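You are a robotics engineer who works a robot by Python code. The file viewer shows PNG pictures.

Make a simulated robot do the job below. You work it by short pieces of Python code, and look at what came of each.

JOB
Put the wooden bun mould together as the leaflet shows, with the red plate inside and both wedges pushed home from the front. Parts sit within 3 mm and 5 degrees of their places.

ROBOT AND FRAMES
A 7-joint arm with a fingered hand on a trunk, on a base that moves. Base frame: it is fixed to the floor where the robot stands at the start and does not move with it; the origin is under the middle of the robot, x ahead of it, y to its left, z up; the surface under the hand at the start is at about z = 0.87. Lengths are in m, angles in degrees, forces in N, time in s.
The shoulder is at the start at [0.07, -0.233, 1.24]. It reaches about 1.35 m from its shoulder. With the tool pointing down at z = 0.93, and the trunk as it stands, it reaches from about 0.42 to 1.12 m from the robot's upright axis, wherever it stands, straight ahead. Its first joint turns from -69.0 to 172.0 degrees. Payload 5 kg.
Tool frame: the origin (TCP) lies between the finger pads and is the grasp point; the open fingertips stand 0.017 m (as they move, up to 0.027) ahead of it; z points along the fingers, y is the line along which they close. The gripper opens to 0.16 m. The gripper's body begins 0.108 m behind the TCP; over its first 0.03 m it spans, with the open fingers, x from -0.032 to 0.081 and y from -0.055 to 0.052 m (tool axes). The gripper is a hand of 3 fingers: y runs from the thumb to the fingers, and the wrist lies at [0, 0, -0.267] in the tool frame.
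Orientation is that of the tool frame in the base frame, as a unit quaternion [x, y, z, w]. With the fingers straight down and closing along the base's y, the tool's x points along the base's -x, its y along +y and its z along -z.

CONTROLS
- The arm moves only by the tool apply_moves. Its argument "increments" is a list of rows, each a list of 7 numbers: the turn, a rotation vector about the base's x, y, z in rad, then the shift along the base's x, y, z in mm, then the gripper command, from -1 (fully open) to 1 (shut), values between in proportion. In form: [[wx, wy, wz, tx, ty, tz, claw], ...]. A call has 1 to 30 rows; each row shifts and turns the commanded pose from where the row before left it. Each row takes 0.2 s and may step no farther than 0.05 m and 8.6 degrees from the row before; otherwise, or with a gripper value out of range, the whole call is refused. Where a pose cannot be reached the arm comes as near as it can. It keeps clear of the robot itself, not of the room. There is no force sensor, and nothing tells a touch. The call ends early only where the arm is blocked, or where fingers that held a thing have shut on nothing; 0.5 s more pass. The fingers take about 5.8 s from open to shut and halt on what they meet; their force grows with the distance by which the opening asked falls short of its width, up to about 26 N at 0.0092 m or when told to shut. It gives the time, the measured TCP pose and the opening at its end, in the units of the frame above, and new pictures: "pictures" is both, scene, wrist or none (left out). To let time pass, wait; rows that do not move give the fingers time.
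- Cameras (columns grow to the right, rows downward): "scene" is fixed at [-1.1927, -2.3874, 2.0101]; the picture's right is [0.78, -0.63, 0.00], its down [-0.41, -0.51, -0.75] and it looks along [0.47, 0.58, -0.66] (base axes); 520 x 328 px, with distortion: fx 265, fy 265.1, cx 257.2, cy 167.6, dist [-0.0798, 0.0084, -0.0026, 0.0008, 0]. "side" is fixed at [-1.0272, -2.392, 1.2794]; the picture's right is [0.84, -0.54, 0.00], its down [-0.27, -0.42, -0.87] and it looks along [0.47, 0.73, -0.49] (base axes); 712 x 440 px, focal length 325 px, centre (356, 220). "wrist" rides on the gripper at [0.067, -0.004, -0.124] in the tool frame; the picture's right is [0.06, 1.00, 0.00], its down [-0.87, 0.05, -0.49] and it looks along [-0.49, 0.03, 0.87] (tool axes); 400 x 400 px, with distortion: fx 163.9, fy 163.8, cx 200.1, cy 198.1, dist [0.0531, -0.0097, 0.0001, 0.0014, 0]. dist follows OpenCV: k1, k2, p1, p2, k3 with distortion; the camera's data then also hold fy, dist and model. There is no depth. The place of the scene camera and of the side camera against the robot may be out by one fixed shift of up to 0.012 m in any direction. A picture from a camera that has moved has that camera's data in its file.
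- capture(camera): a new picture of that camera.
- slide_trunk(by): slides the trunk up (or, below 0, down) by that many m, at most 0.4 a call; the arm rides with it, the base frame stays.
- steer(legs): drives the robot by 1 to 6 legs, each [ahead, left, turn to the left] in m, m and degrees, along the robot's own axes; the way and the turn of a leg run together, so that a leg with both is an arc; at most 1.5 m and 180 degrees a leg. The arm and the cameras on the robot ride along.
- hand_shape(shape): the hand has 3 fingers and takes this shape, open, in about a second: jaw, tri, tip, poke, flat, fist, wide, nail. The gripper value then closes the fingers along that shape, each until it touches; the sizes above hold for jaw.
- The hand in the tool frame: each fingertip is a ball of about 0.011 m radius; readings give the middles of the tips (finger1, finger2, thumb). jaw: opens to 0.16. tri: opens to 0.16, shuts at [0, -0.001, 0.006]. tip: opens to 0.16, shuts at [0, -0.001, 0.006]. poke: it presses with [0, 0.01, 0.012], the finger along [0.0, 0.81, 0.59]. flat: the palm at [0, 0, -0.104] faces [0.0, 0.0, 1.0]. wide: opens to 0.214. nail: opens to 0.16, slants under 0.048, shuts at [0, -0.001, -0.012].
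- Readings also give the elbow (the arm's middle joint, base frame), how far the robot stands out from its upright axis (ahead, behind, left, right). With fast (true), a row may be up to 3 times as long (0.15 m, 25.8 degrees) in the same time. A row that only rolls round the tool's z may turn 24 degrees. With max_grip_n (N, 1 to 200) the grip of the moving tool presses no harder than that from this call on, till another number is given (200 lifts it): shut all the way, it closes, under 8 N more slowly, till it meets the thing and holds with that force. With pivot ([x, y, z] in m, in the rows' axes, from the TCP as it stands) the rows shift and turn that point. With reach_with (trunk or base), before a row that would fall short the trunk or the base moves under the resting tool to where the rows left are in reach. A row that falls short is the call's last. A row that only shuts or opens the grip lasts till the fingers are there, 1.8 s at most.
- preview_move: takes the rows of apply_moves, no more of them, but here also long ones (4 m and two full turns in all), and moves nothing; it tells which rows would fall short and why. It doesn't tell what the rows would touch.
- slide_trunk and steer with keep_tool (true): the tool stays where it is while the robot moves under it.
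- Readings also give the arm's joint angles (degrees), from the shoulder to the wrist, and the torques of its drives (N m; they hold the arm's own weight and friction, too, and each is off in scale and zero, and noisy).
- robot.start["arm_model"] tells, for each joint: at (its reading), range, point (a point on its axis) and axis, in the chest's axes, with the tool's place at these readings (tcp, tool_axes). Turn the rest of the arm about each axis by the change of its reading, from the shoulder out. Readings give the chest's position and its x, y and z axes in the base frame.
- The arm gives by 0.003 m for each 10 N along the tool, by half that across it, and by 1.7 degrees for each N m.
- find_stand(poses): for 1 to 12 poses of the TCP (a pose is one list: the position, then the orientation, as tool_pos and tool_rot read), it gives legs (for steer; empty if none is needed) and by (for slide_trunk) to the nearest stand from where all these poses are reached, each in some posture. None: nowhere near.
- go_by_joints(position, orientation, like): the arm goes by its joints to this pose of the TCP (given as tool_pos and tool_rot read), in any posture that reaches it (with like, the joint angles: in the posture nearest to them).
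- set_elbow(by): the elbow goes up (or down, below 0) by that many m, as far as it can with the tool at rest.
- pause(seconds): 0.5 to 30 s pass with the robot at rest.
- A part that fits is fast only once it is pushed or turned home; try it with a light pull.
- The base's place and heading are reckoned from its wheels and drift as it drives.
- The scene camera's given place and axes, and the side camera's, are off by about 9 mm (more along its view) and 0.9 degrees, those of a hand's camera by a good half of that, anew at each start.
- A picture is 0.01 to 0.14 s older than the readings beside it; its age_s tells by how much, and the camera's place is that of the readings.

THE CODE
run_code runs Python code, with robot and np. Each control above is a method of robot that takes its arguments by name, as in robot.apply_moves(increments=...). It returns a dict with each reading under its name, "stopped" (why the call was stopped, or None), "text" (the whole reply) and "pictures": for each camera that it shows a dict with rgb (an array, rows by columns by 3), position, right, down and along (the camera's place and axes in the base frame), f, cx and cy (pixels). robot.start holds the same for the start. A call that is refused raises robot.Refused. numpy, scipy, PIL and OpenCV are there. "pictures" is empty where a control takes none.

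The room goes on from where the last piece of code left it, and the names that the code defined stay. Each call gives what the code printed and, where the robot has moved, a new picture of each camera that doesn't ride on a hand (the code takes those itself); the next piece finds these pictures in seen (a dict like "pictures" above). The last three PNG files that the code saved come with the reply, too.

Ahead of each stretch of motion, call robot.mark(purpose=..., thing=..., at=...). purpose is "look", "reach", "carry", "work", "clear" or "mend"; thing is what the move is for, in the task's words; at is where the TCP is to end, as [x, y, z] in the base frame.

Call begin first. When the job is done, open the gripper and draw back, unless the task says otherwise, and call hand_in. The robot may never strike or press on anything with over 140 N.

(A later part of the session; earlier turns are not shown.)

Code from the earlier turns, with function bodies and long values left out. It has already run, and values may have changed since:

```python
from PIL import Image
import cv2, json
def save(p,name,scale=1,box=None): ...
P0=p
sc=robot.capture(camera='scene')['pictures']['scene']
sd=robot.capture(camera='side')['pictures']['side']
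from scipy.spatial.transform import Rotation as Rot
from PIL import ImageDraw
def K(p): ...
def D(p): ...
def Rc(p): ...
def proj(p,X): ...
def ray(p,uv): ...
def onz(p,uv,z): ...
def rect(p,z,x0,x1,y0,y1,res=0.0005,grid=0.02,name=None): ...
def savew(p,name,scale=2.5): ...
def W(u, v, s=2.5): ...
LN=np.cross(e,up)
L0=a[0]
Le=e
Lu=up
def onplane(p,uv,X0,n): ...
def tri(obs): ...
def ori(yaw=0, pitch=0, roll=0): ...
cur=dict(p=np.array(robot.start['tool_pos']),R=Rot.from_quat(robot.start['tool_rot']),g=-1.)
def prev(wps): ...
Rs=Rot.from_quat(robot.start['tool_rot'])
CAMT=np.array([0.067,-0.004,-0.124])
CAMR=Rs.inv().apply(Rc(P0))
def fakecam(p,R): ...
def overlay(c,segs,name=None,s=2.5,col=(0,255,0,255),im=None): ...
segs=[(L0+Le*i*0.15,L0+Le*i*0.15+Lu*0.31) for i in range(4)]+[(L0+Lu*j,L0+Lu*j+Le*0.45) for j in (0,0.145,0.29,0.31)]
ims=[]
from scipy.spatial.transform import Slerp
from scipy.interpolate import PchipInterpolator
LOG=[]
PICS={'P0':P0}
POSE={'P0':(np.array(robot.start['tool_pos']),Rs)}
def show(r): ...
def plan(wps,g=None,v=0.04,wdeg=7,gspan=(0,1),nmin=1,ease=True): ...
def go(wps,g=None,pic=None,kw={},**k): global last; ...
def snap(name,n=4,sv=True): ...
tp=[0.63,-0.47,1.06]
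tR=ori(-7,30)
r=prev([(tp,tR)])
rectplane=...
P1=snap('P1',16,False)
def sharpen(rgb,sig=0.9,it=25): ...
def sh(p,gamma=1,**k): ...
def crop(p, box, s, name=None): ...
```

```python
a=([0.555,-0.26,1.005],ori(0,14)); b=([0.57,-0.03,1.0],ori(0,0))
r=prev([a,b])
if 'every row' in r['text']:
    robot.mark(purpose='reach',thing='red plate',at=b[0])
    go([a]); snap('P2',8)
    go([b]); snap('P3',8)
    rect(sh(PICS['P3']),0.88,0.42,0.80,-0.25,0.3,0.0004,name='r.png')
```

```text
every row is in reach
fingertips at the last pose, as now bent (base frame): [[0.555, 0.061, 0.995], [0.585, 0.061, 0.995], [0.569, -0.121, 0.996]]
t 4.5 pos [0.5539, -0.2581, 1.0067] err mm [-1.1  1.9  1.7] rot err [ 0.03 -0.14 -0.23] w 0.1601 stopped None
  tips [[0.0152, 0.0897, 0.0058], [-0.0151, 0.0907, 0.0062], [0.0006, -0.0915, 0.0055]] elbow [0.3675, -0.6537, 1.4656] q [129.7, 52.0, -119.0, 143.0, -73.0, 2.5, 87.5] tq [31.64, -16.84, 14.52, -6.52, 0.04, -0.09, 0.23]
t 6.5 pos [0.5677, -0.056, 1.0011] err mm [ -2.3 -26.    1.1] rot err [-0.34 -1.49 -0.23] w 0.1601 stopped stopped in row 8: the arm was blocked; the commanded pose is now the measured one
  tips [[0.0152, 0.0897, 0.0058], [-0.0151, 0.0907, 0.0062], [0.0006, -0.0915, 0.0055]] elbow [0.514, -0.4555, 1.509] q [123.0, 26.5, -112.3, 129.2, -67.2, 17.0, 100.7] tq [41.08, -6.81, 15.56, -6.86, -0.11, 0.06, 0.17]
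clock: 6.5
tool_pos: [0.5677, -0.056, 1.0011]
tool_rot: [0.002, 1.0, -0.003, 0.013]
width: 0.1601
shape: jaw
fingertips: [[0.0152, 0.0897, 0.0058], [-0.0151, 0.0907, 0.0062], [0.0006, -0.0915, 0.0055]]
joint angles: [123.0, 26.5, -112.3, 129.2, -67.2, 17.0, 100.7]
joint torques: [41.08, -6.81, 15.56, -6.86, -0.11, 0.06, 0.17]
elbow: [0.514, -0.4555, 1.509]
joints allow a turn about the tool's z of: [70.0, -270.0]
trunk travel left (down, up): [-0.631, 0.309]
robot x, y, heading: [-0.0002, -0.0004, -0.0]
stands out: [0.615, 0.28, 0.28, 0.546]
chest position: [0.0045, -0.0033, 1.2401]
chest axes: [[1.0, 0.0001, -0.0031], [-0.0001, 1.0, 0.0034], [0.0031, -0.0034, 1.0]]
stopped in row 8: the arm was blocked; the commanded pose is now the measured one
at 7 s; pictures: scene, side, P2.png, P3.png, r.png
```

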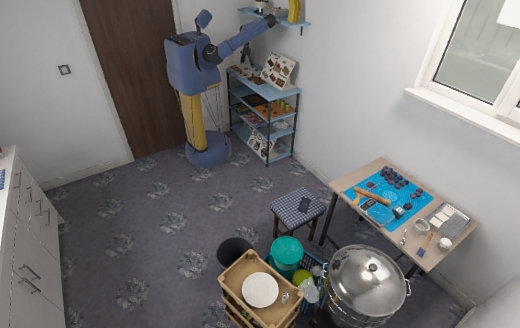

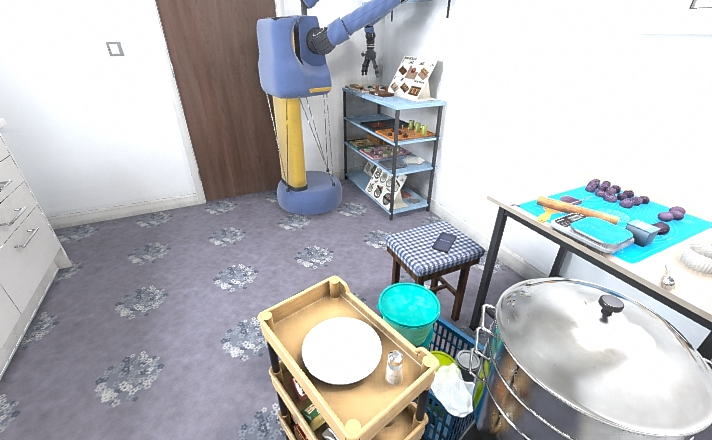

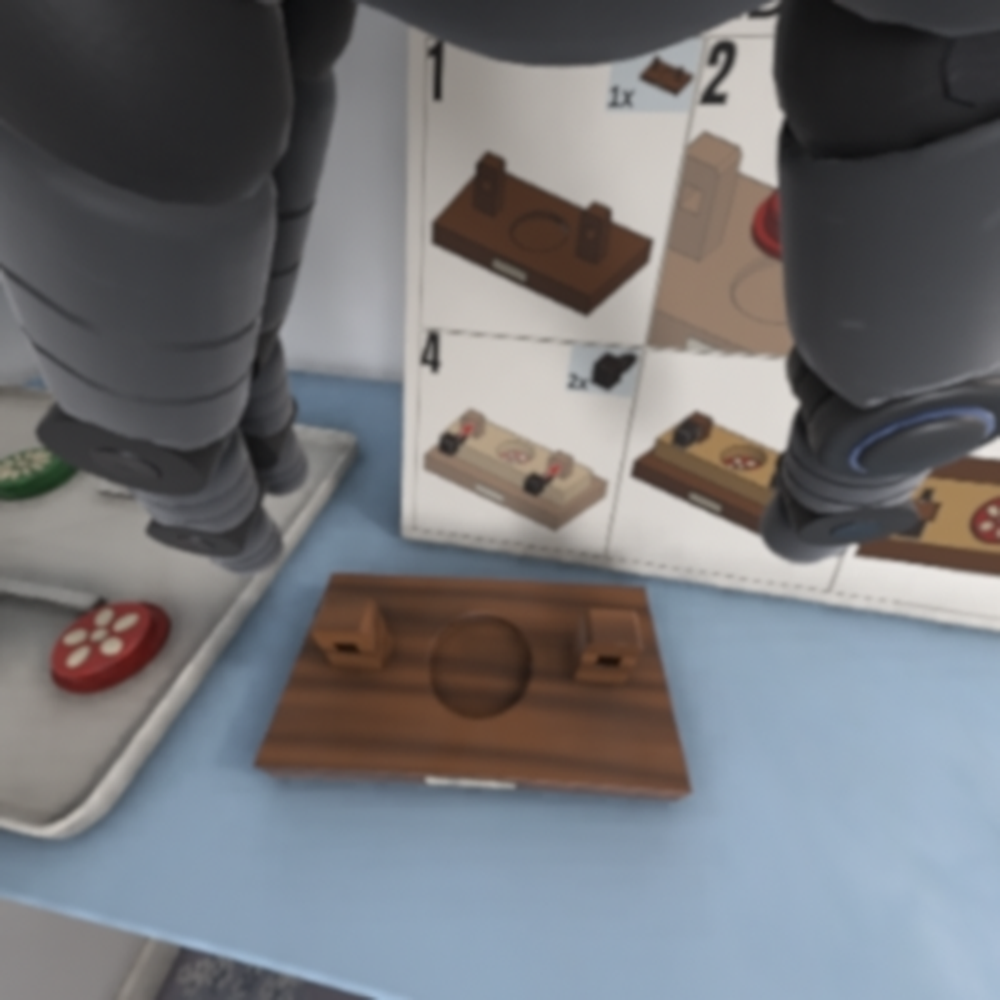

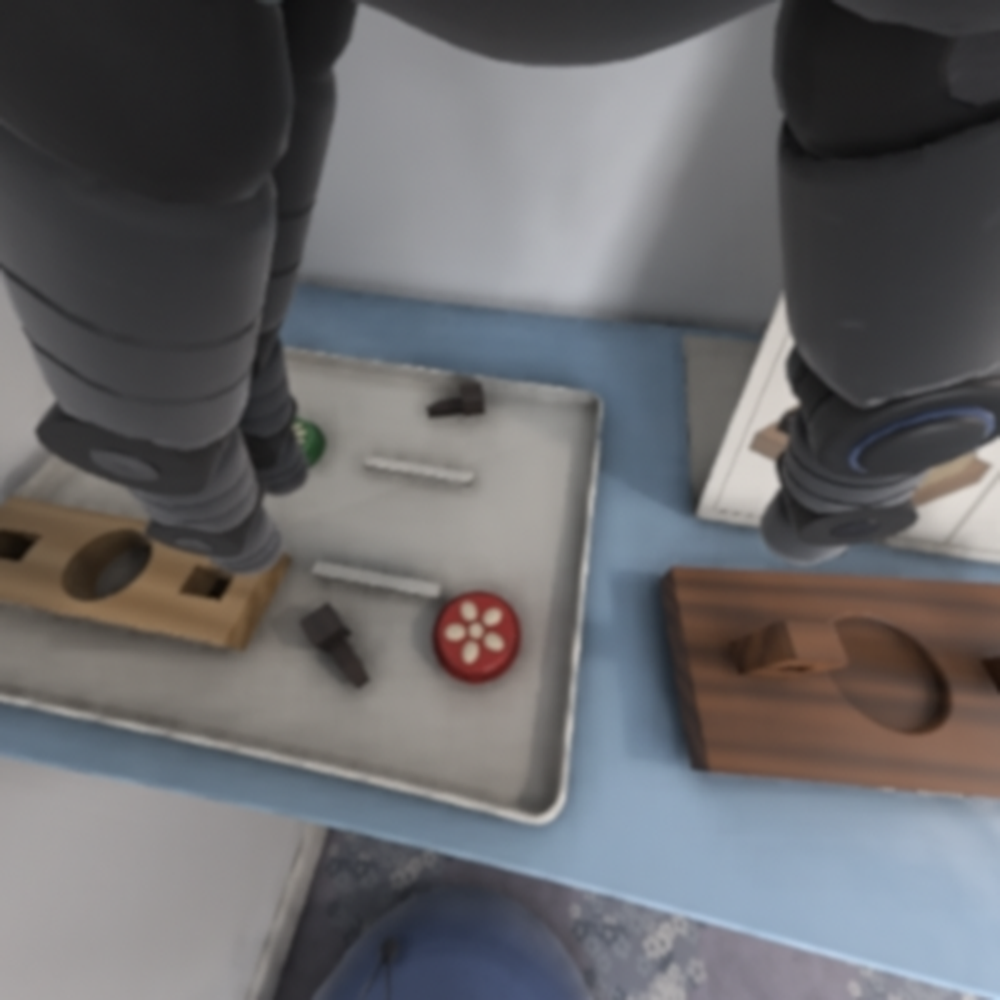

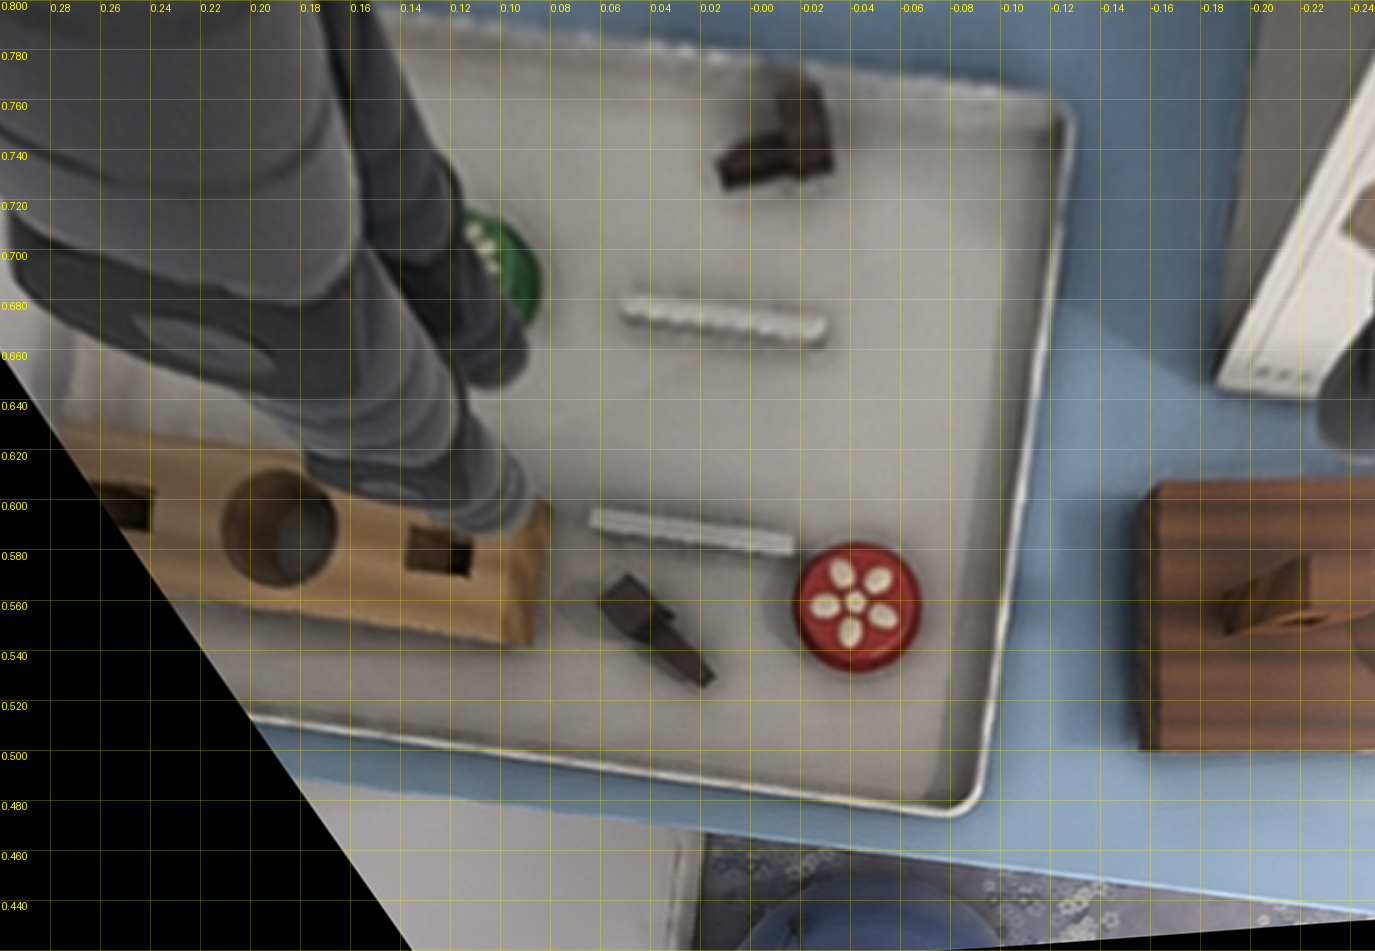

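```python
def avg(cam,n=8):
    ps=[robot.capture(camera=cam)['pictures'][cam] for i in range(n)]
    p=dict(ps[-1]); p['rgb']=np.round(np.mean([q['rgb'] for q in ps],0)).astype(np.uint8); return p
sc2=avg('scene'); sd2=avg('side')
def two(a,b,box,s,name):
    save(np.vstack([x['rgb'][box[1]:box[3],box[0]:box[2]] for x in (a,b)]),name,s)
two(sc,sc2,(210,0,325,55),10,'a.png'); two(sd,sd2,(320,0,470,60),8,'b.png')
AM=robot.start['arm_model']
def fk(q,r=None):
    r=r or last
    pts=np.array(AM['point']+[AM['tcp']]); ax=np.array(AM['axis']); T=np.array(AM['tool_axes'])
    for i in range(7):
        R=Rot.from_rotvec(ax[i]/np.linalg.norm(ax[i])*np.radians(q[i]-AM['at'][i]))
        pts[i+1:]=R.apply(pts[i+1:]-pts[i])+pts[i]; 
        if i<6: ax[i+1:]=R.apply(ax[i+1:])
        T=R.apply(T)
    C=np.array(r['chest axes']); return pts@C+np.array(r['chest position']),ax@C,T@C
print(fk(last['joint angles'])[0]); print(fk(robot.start['joint angles'],robot.start)[0])
```

```text
[[ 0.0697183  -0.14289824  1.24082324]
 [ 0.06972762 -0.2308996   1.24092398]
 [ 0.19607041 -0.30596333  1.32327053]
 [ 0.51178395 -0.44996934  1.51179189]
 [ 0.52750634 -0.05164919  1.36197507]
 [ 0.55736682 -0.04751151  1.27273232]
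 [ 0.55895673 -0.04804825  1.21775507]
 [ 0.56550286 -0.0501998   1.00615202]]
[[ 0.07010546 -0.1456063   1.23871752]
 [ 0.07010702 -0.2336081   1.23872152]
 [ 0.16597464 -0.36617491  1.27889488]
 [ 0.42006573 -0.65326367  1.37362332]
 [ 0.60512946 -0.27158288  1.33592414]
 [ 0.62411632 -0.27855931  1.24392414]
 [ 0.6242489  -0.27870687  1.18892125]
 [ 0.62510437 -0.27953533  0.97720788]]
at 7 s; pictures: a.png, b.png
```

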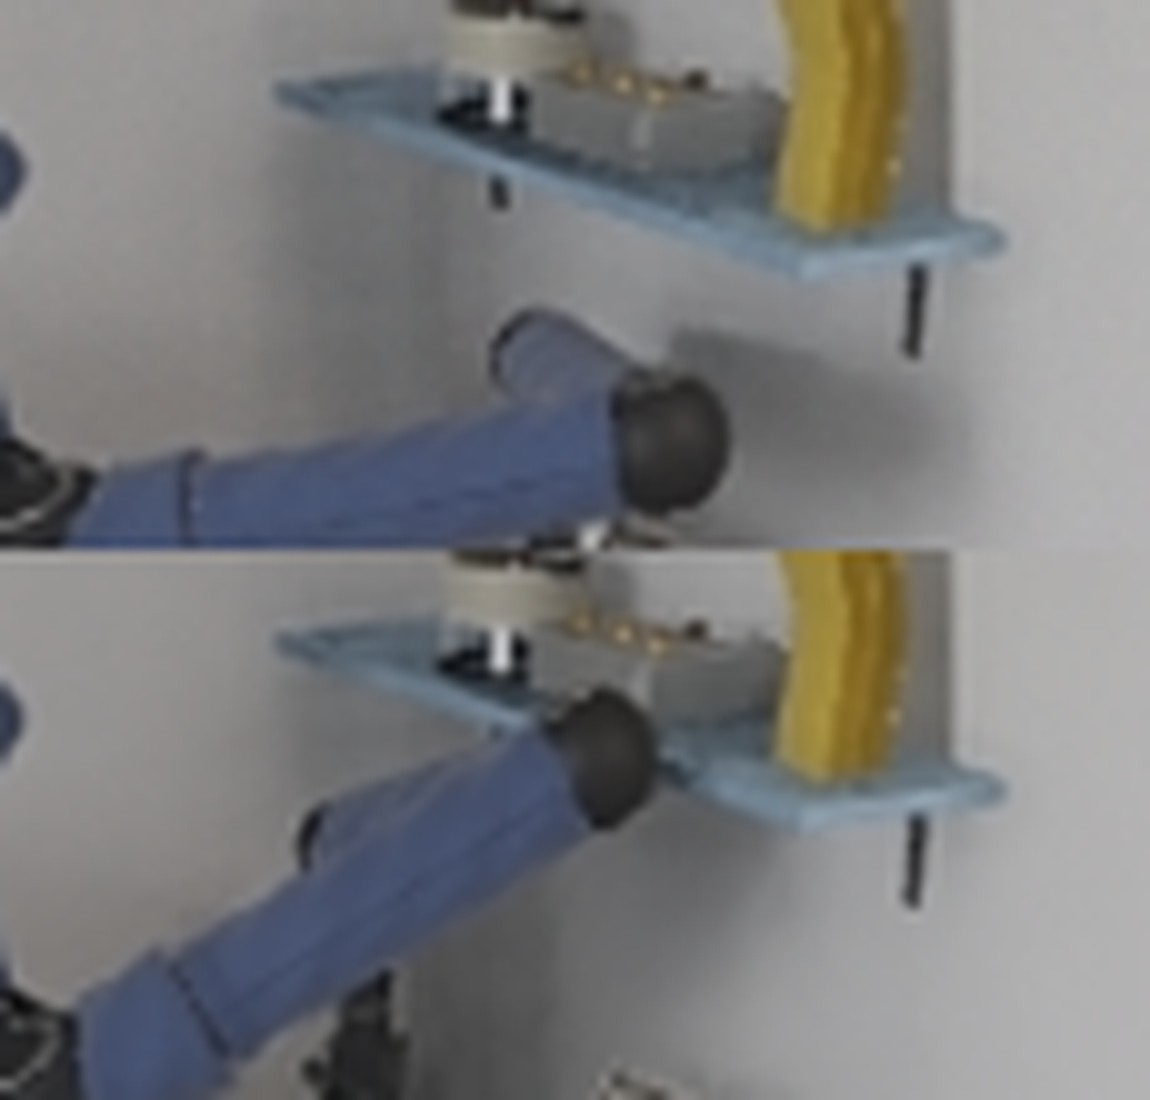

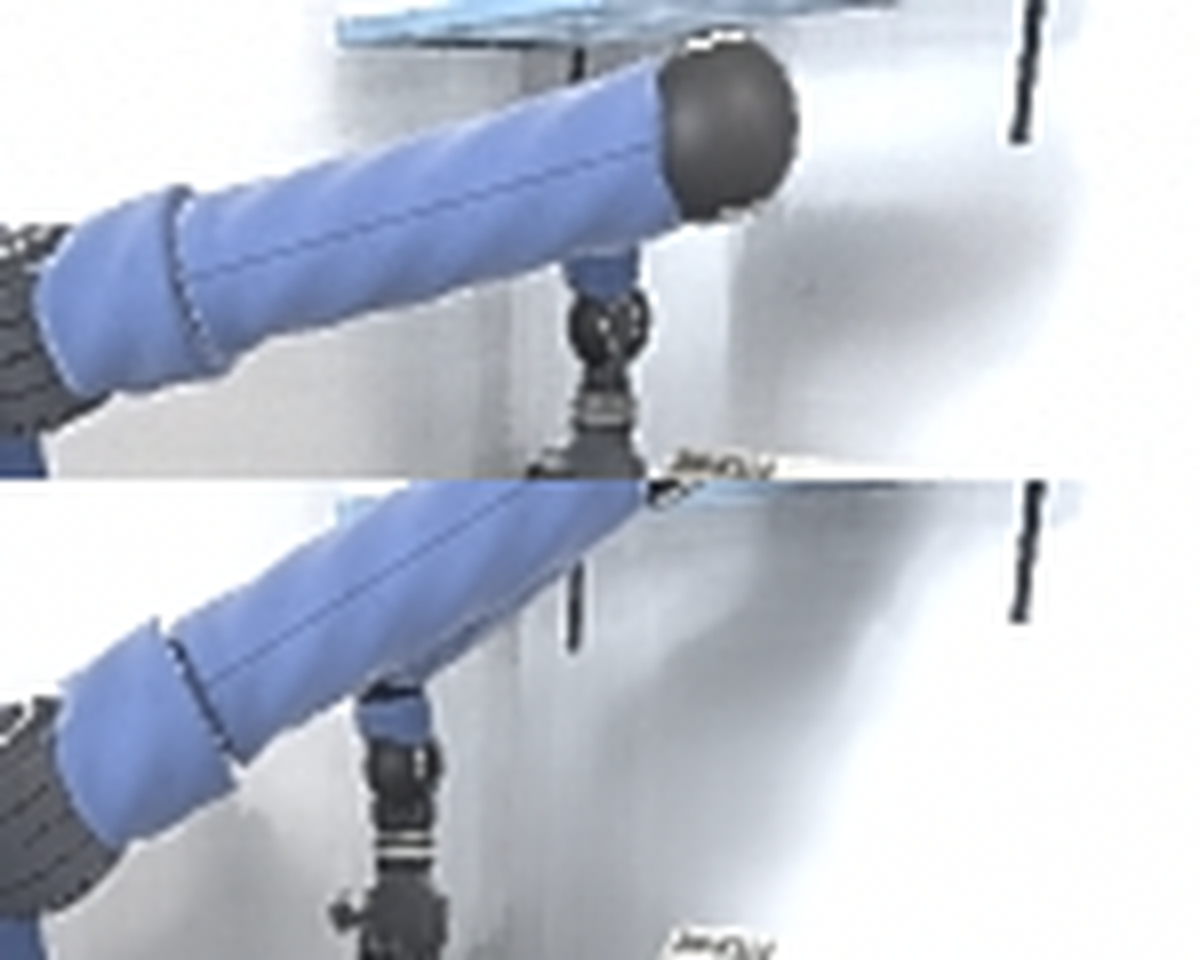

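```python
print(onz(sc,[(135,160),(185,143),(232,130)],0.0))
robot.mark(purpose='mend',thing='elbow clear of the wall shelf',at=[float(x) for x in cur['p']])
last=robot.steer(legs=[[-0.2,0,0]],keep_tool=True); print(last['text'])
cur.update(p=np.array(last['tool_pos']),R=Rot.from_quat(last['tool_rot']))
snap('P4',8)
```

```text
[[-0.80892438  0.43749696  0.        ]
 [-0.16732259  0.36306207  0.        ]
 [ 0.48145411  0.22599637  0.        ]]
clock: 11.0
tool_pos: [0.5733, -0.0562, 1.002]
tool_rot: [0.002, 1.0, -0.003, 0.013]
width: 0.1601
shape: jaw
fingertips: [[0.0152, 0.0897, 0.0058], [-0.0151, 0.0907, 0.0062], [0.0006, -0.0915, 0.0055]]
joint angles: [119.6, 21.5, -118.3, 102.0, -68.2, 21.5, 78.3]
joint torques: [51.49, -1.98, 16.7, -7.67, 0.0, 0.03, 0.24]
elbow: [0.3477, -0.4064, 1.492]
trunk travel left (down, up): [-0.631, 0.309]
robot x, y, heading: [-0.1986, -0.0001, 0.0]
stands out: [0.818, 0.28, 0.28, 0.501]
chest position: [-0.1896, -0.0044, 1.2403]
chest axes: [[1.0, -0.0008, -0.0047], [0.0008, 1.0, 0.0027], [0.0047, -0.0027, 1.0]]
at 11 s; pictures: scene, side, P4.png
```

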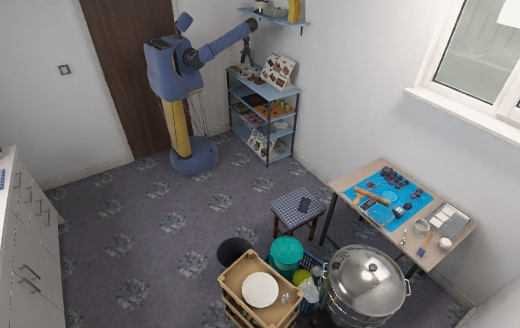

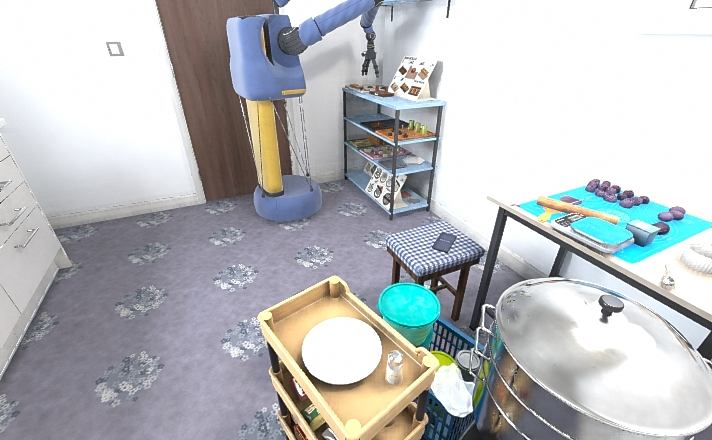

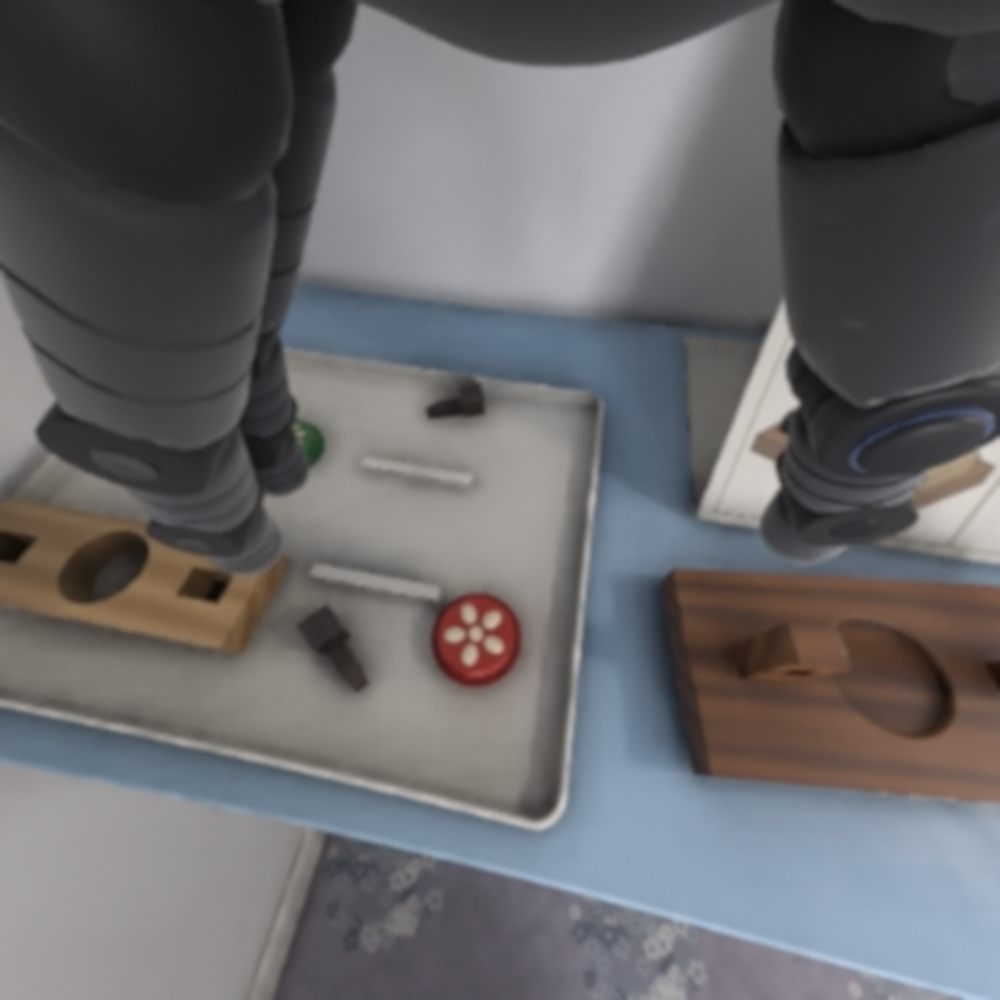

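```python
P2,P3,P4=PICS['P2'],PICS['P3'],PICS['P4']
def zoom(p,box,name=None,segs=None,gamma=0.7,size=1100,pts=None,sharp=True,grid=20):
    # box in 2.5x rotated coords; labelled in the same coords
    q=sh(p,gamma,it=15) if sharp else dict(p,rgb=(255*(p['rgb']/255.)**gamma).astype(np.uint8))
    k=size/(box[2]-box[0]); w=size; h=int((box[3]-box[1])*k)
    U,V=np.meshgrid(box[0]+np.arange(w)/k,box[1]+np.arange(h)/k); u,v=W(U,V)
    im=Image.fromarray(cv2.remap(q['rgb'],u.astype(np.float32),v.astype(np.float32),cv2.INTER_CUBIC))
    d=ImageDraw.Draw(im,'RGBA')
    for x in range(int(np.ceil(box[0]/grid)*grid),box[2],grid):
        c=(x-box[0])*k; d.line([c,0,c,10],fill=(255,255,0,255)); d.text((c+2,10),str(x),fill=(255,255,0,255))
        for y in range(int(np.ceil(box[1]/grid)*grid),box[3],grid): d.point((c,(y-box[1])*k),fill=(255,255,0,255))
    for y in range(int(np.ceil(box[1]/grid)*grid),box[3],grid):
        r=(y-box[1])*k; d.line([0,r,10,r],fill=(255,255,0,255)); d.text((12,r),str(y),fill=(255,255,0,255))
    tz=lambda uv:(((399-np.array(uv)+0.5)*2.5-0.5)-np.array(box[:2]))*k
    for s in (segs or []):
        s=np.array(s); 
        if len(s)==2: s=np.linspace(s[0],s[1],8)
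        uv=proj(p,s)
        if (uv<-5000).any(): continue
        d.line([tuple(x) for x in tz(uv)],fill=(0,255,0,170))
    if pts is not None:
        for x,y in tz(pts): d.ellipse([x-1.5,y-1.5,x+1.5,y+1.5],fill=(0,255,255,255))
    if name: im.save(name)
    return im
zoom(P2,(240,550,720,820),'a.png',size=1440)
zoom(P0,(90,610,690,990),'b.png',size=1440)
zoom(P4,(270,540,560,720),'c.png',size=1160)
for nm,o in dict(FL=[(P0,W(106,934)),(P2,W(255,765)),(P3,W(708,768))],BL=[(P0,W(222,634)),(P2,W(332,573)),(P3,W(674,568))],FR=[(P0,W(661,972)),(P2,W(691,791))],BR=[(P0,W(628,653)),(P2,W(646,588)),(P1,W(210,876))],red=[(P2,W(99,636)),(P3,W(475,631))]).items(): print(nm,tri(o))
```

```text
FL (array([ 0.49943304, -0.15676958,  0.89680519]), [array([-0.4 ,  1.49]), array([-0.26,  0.5 ]), array([-0.46, -1.42])])
BL (array([ 0.59724923, -0.15657319,  0.89909434]), [array([-0.1 ,  0.29]), array([-0.09,  0.46]), array([ 0.02, -0.7 ])])
FR (array([ 0.4999547 , -0.3452103 ,  0.89837465]), [array([0.35, 0.16]), array([-0.27, -0.09])])
BR (array([ 0.59777539, -0.34566089,  0.8975932 ]), [array([-0.31, -1.37]), array([ 0.12, -0.87]), array([-0.91,  3.32])])
red (array([ 0.55640263, -0.04232031,  0.88915531]), [array([-0.2 ,  0.24]), array([ 0.05, -0.22])])
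at 11 s; pictures: a.png, b.png, c.png
```

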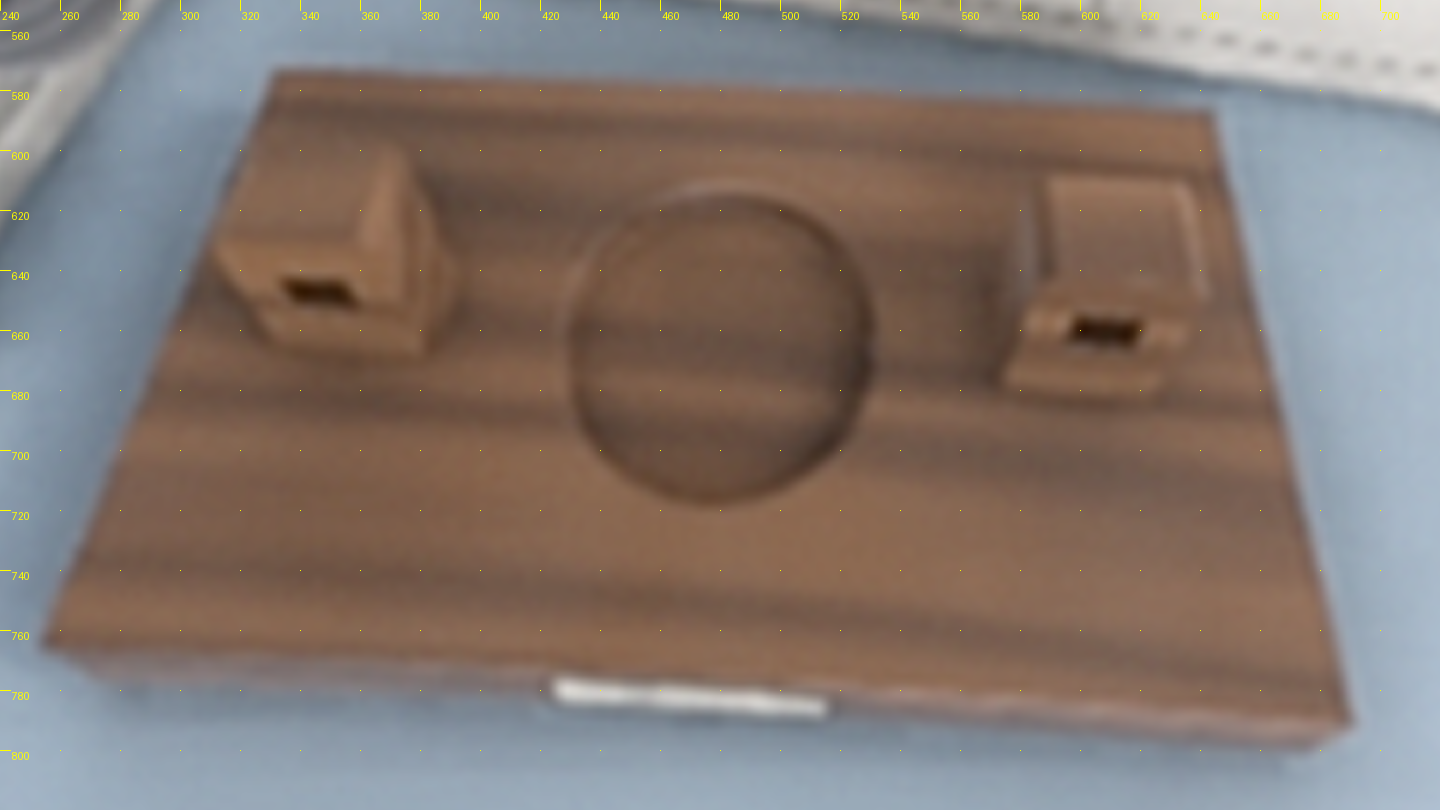

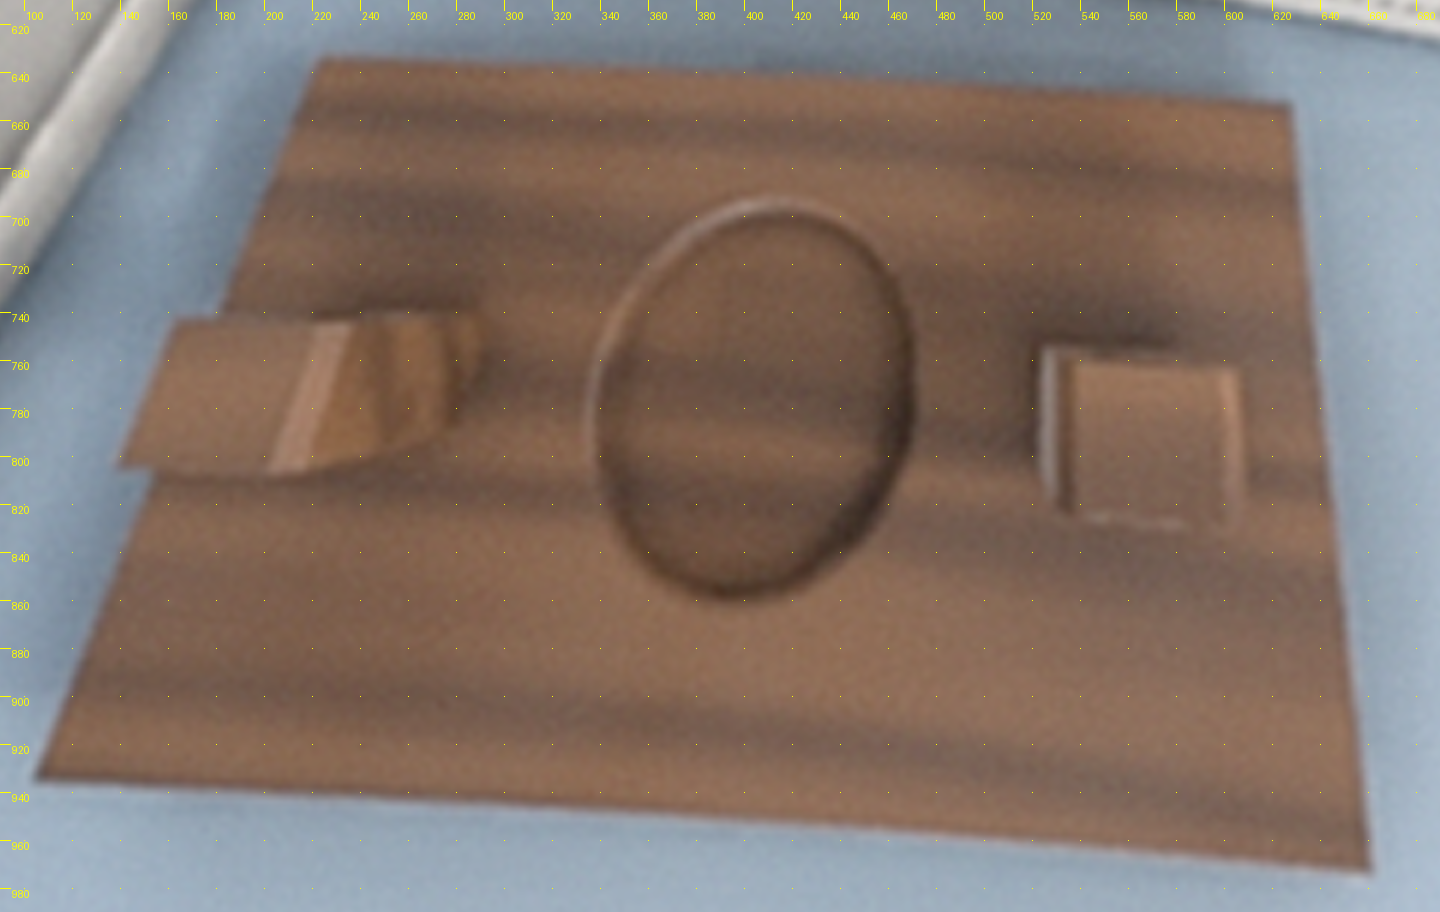

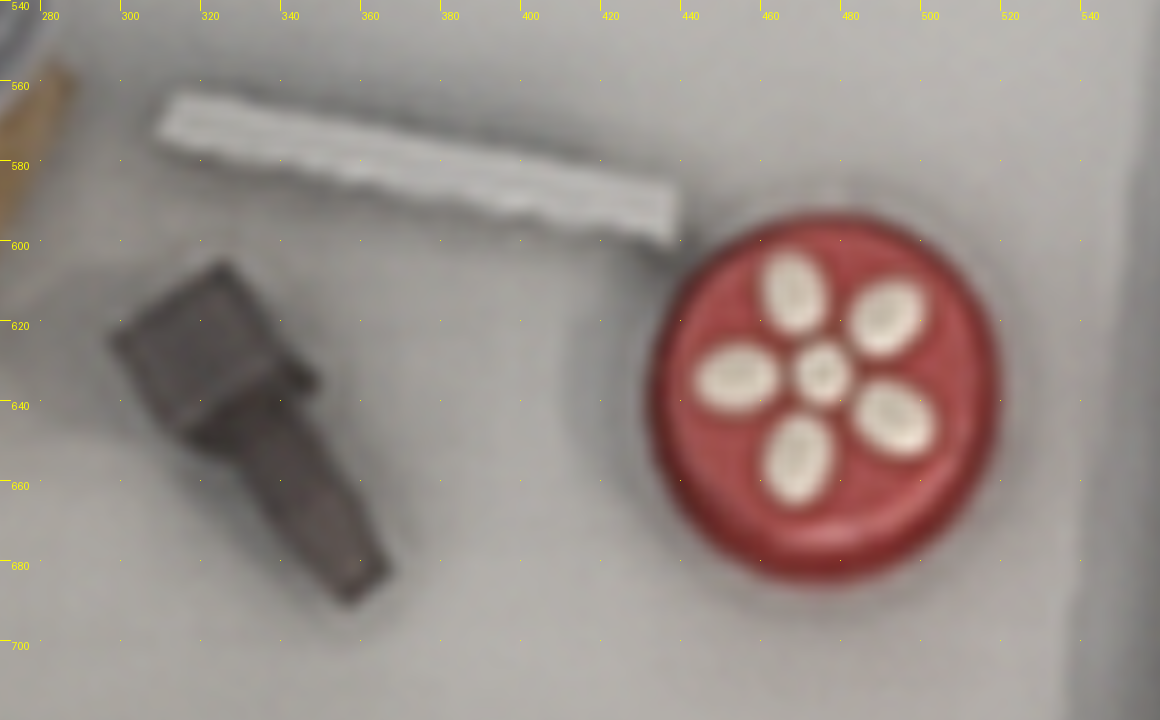

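```python
CT=np.mean([POSE[n][1].inv().apply(PICS[n]['position']-POSE[n][0]) for n in PICS],0); print(CT)
for n in PICS: print(n,POSE[n][1].inv().apply(PICS[n]['position']-POSE[n][0]))
CR=Rot.concatenate([POSE[n][1].inv()*Rot.from_matrix(Rc(PICS[n]).T) for n in PICS]); print((CR*CR.mean().inv()).as_rotvec(degrees=True)); CR=CR.mean()
CT=np.array([0.0668,-0.0038,-0.1243])
def mkcam(p,pos,R):
    c=dict(p); c['position']=np.array(pos); c['right'],c['down'],c['along']=R.as_matrix().T; return c
def sphere(c,X,r):
    d=np.array(X)-c['position']; L=np.linalg.norm(d); d/=L; a=np.cross(d,[0.3,0.5,0.1]); a/=np.linalg.norm(a); b=np.cross(d,a)
    t=np.linspace(0,2*np.pi,40)[:,None]; return X-d*r*r/L+r*np.sqrt(1-r*r/L/L)*(a*np.cos(t)+b*np.sin(t))
ct=mkcam(P1,CT,CR)
S=[sphere(ct,np.array(t),0.011) for t in [[0.015,0.0905,0.006],[-0.015,0.0905,0.006],[0,-0.0917,0.0053]]]
zoom(ct,(130,400,350,600),'a.png',S,size=800); zoom(ct,(720,420,940,620),'b.png',S,size=800)
zoom(P4,(640,540,1000,820),'c.png',size=1080)
```

```text
[ 0.06565525 -0.00320551 -0.12566807]
P0 [ 0.0655 -0.0034 -0.1252]
P1 [ 0.0669252  -0.0033613  -0.12545888]
P2 [ 0.06491296 -0.00401898 -0.12421713]
P3 [ 0.06499357 -0.00252775 -0.12772073]
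P4 [ 0.06594449 -0.00271952 -0.12574362]
[[-0.03591508  0.11595912  0.11184963]
 [ 0.09027726  0.03557567  0.05549953]
 [-0.00863307  0.04481806  0.01917803]
 [-0.10592491 -0.10206243 -0.11394297]
 [ 0.06019567 -0.0942905  -0.07258429]]
at 11 s; pictures: a.png, b.png, c.png
```

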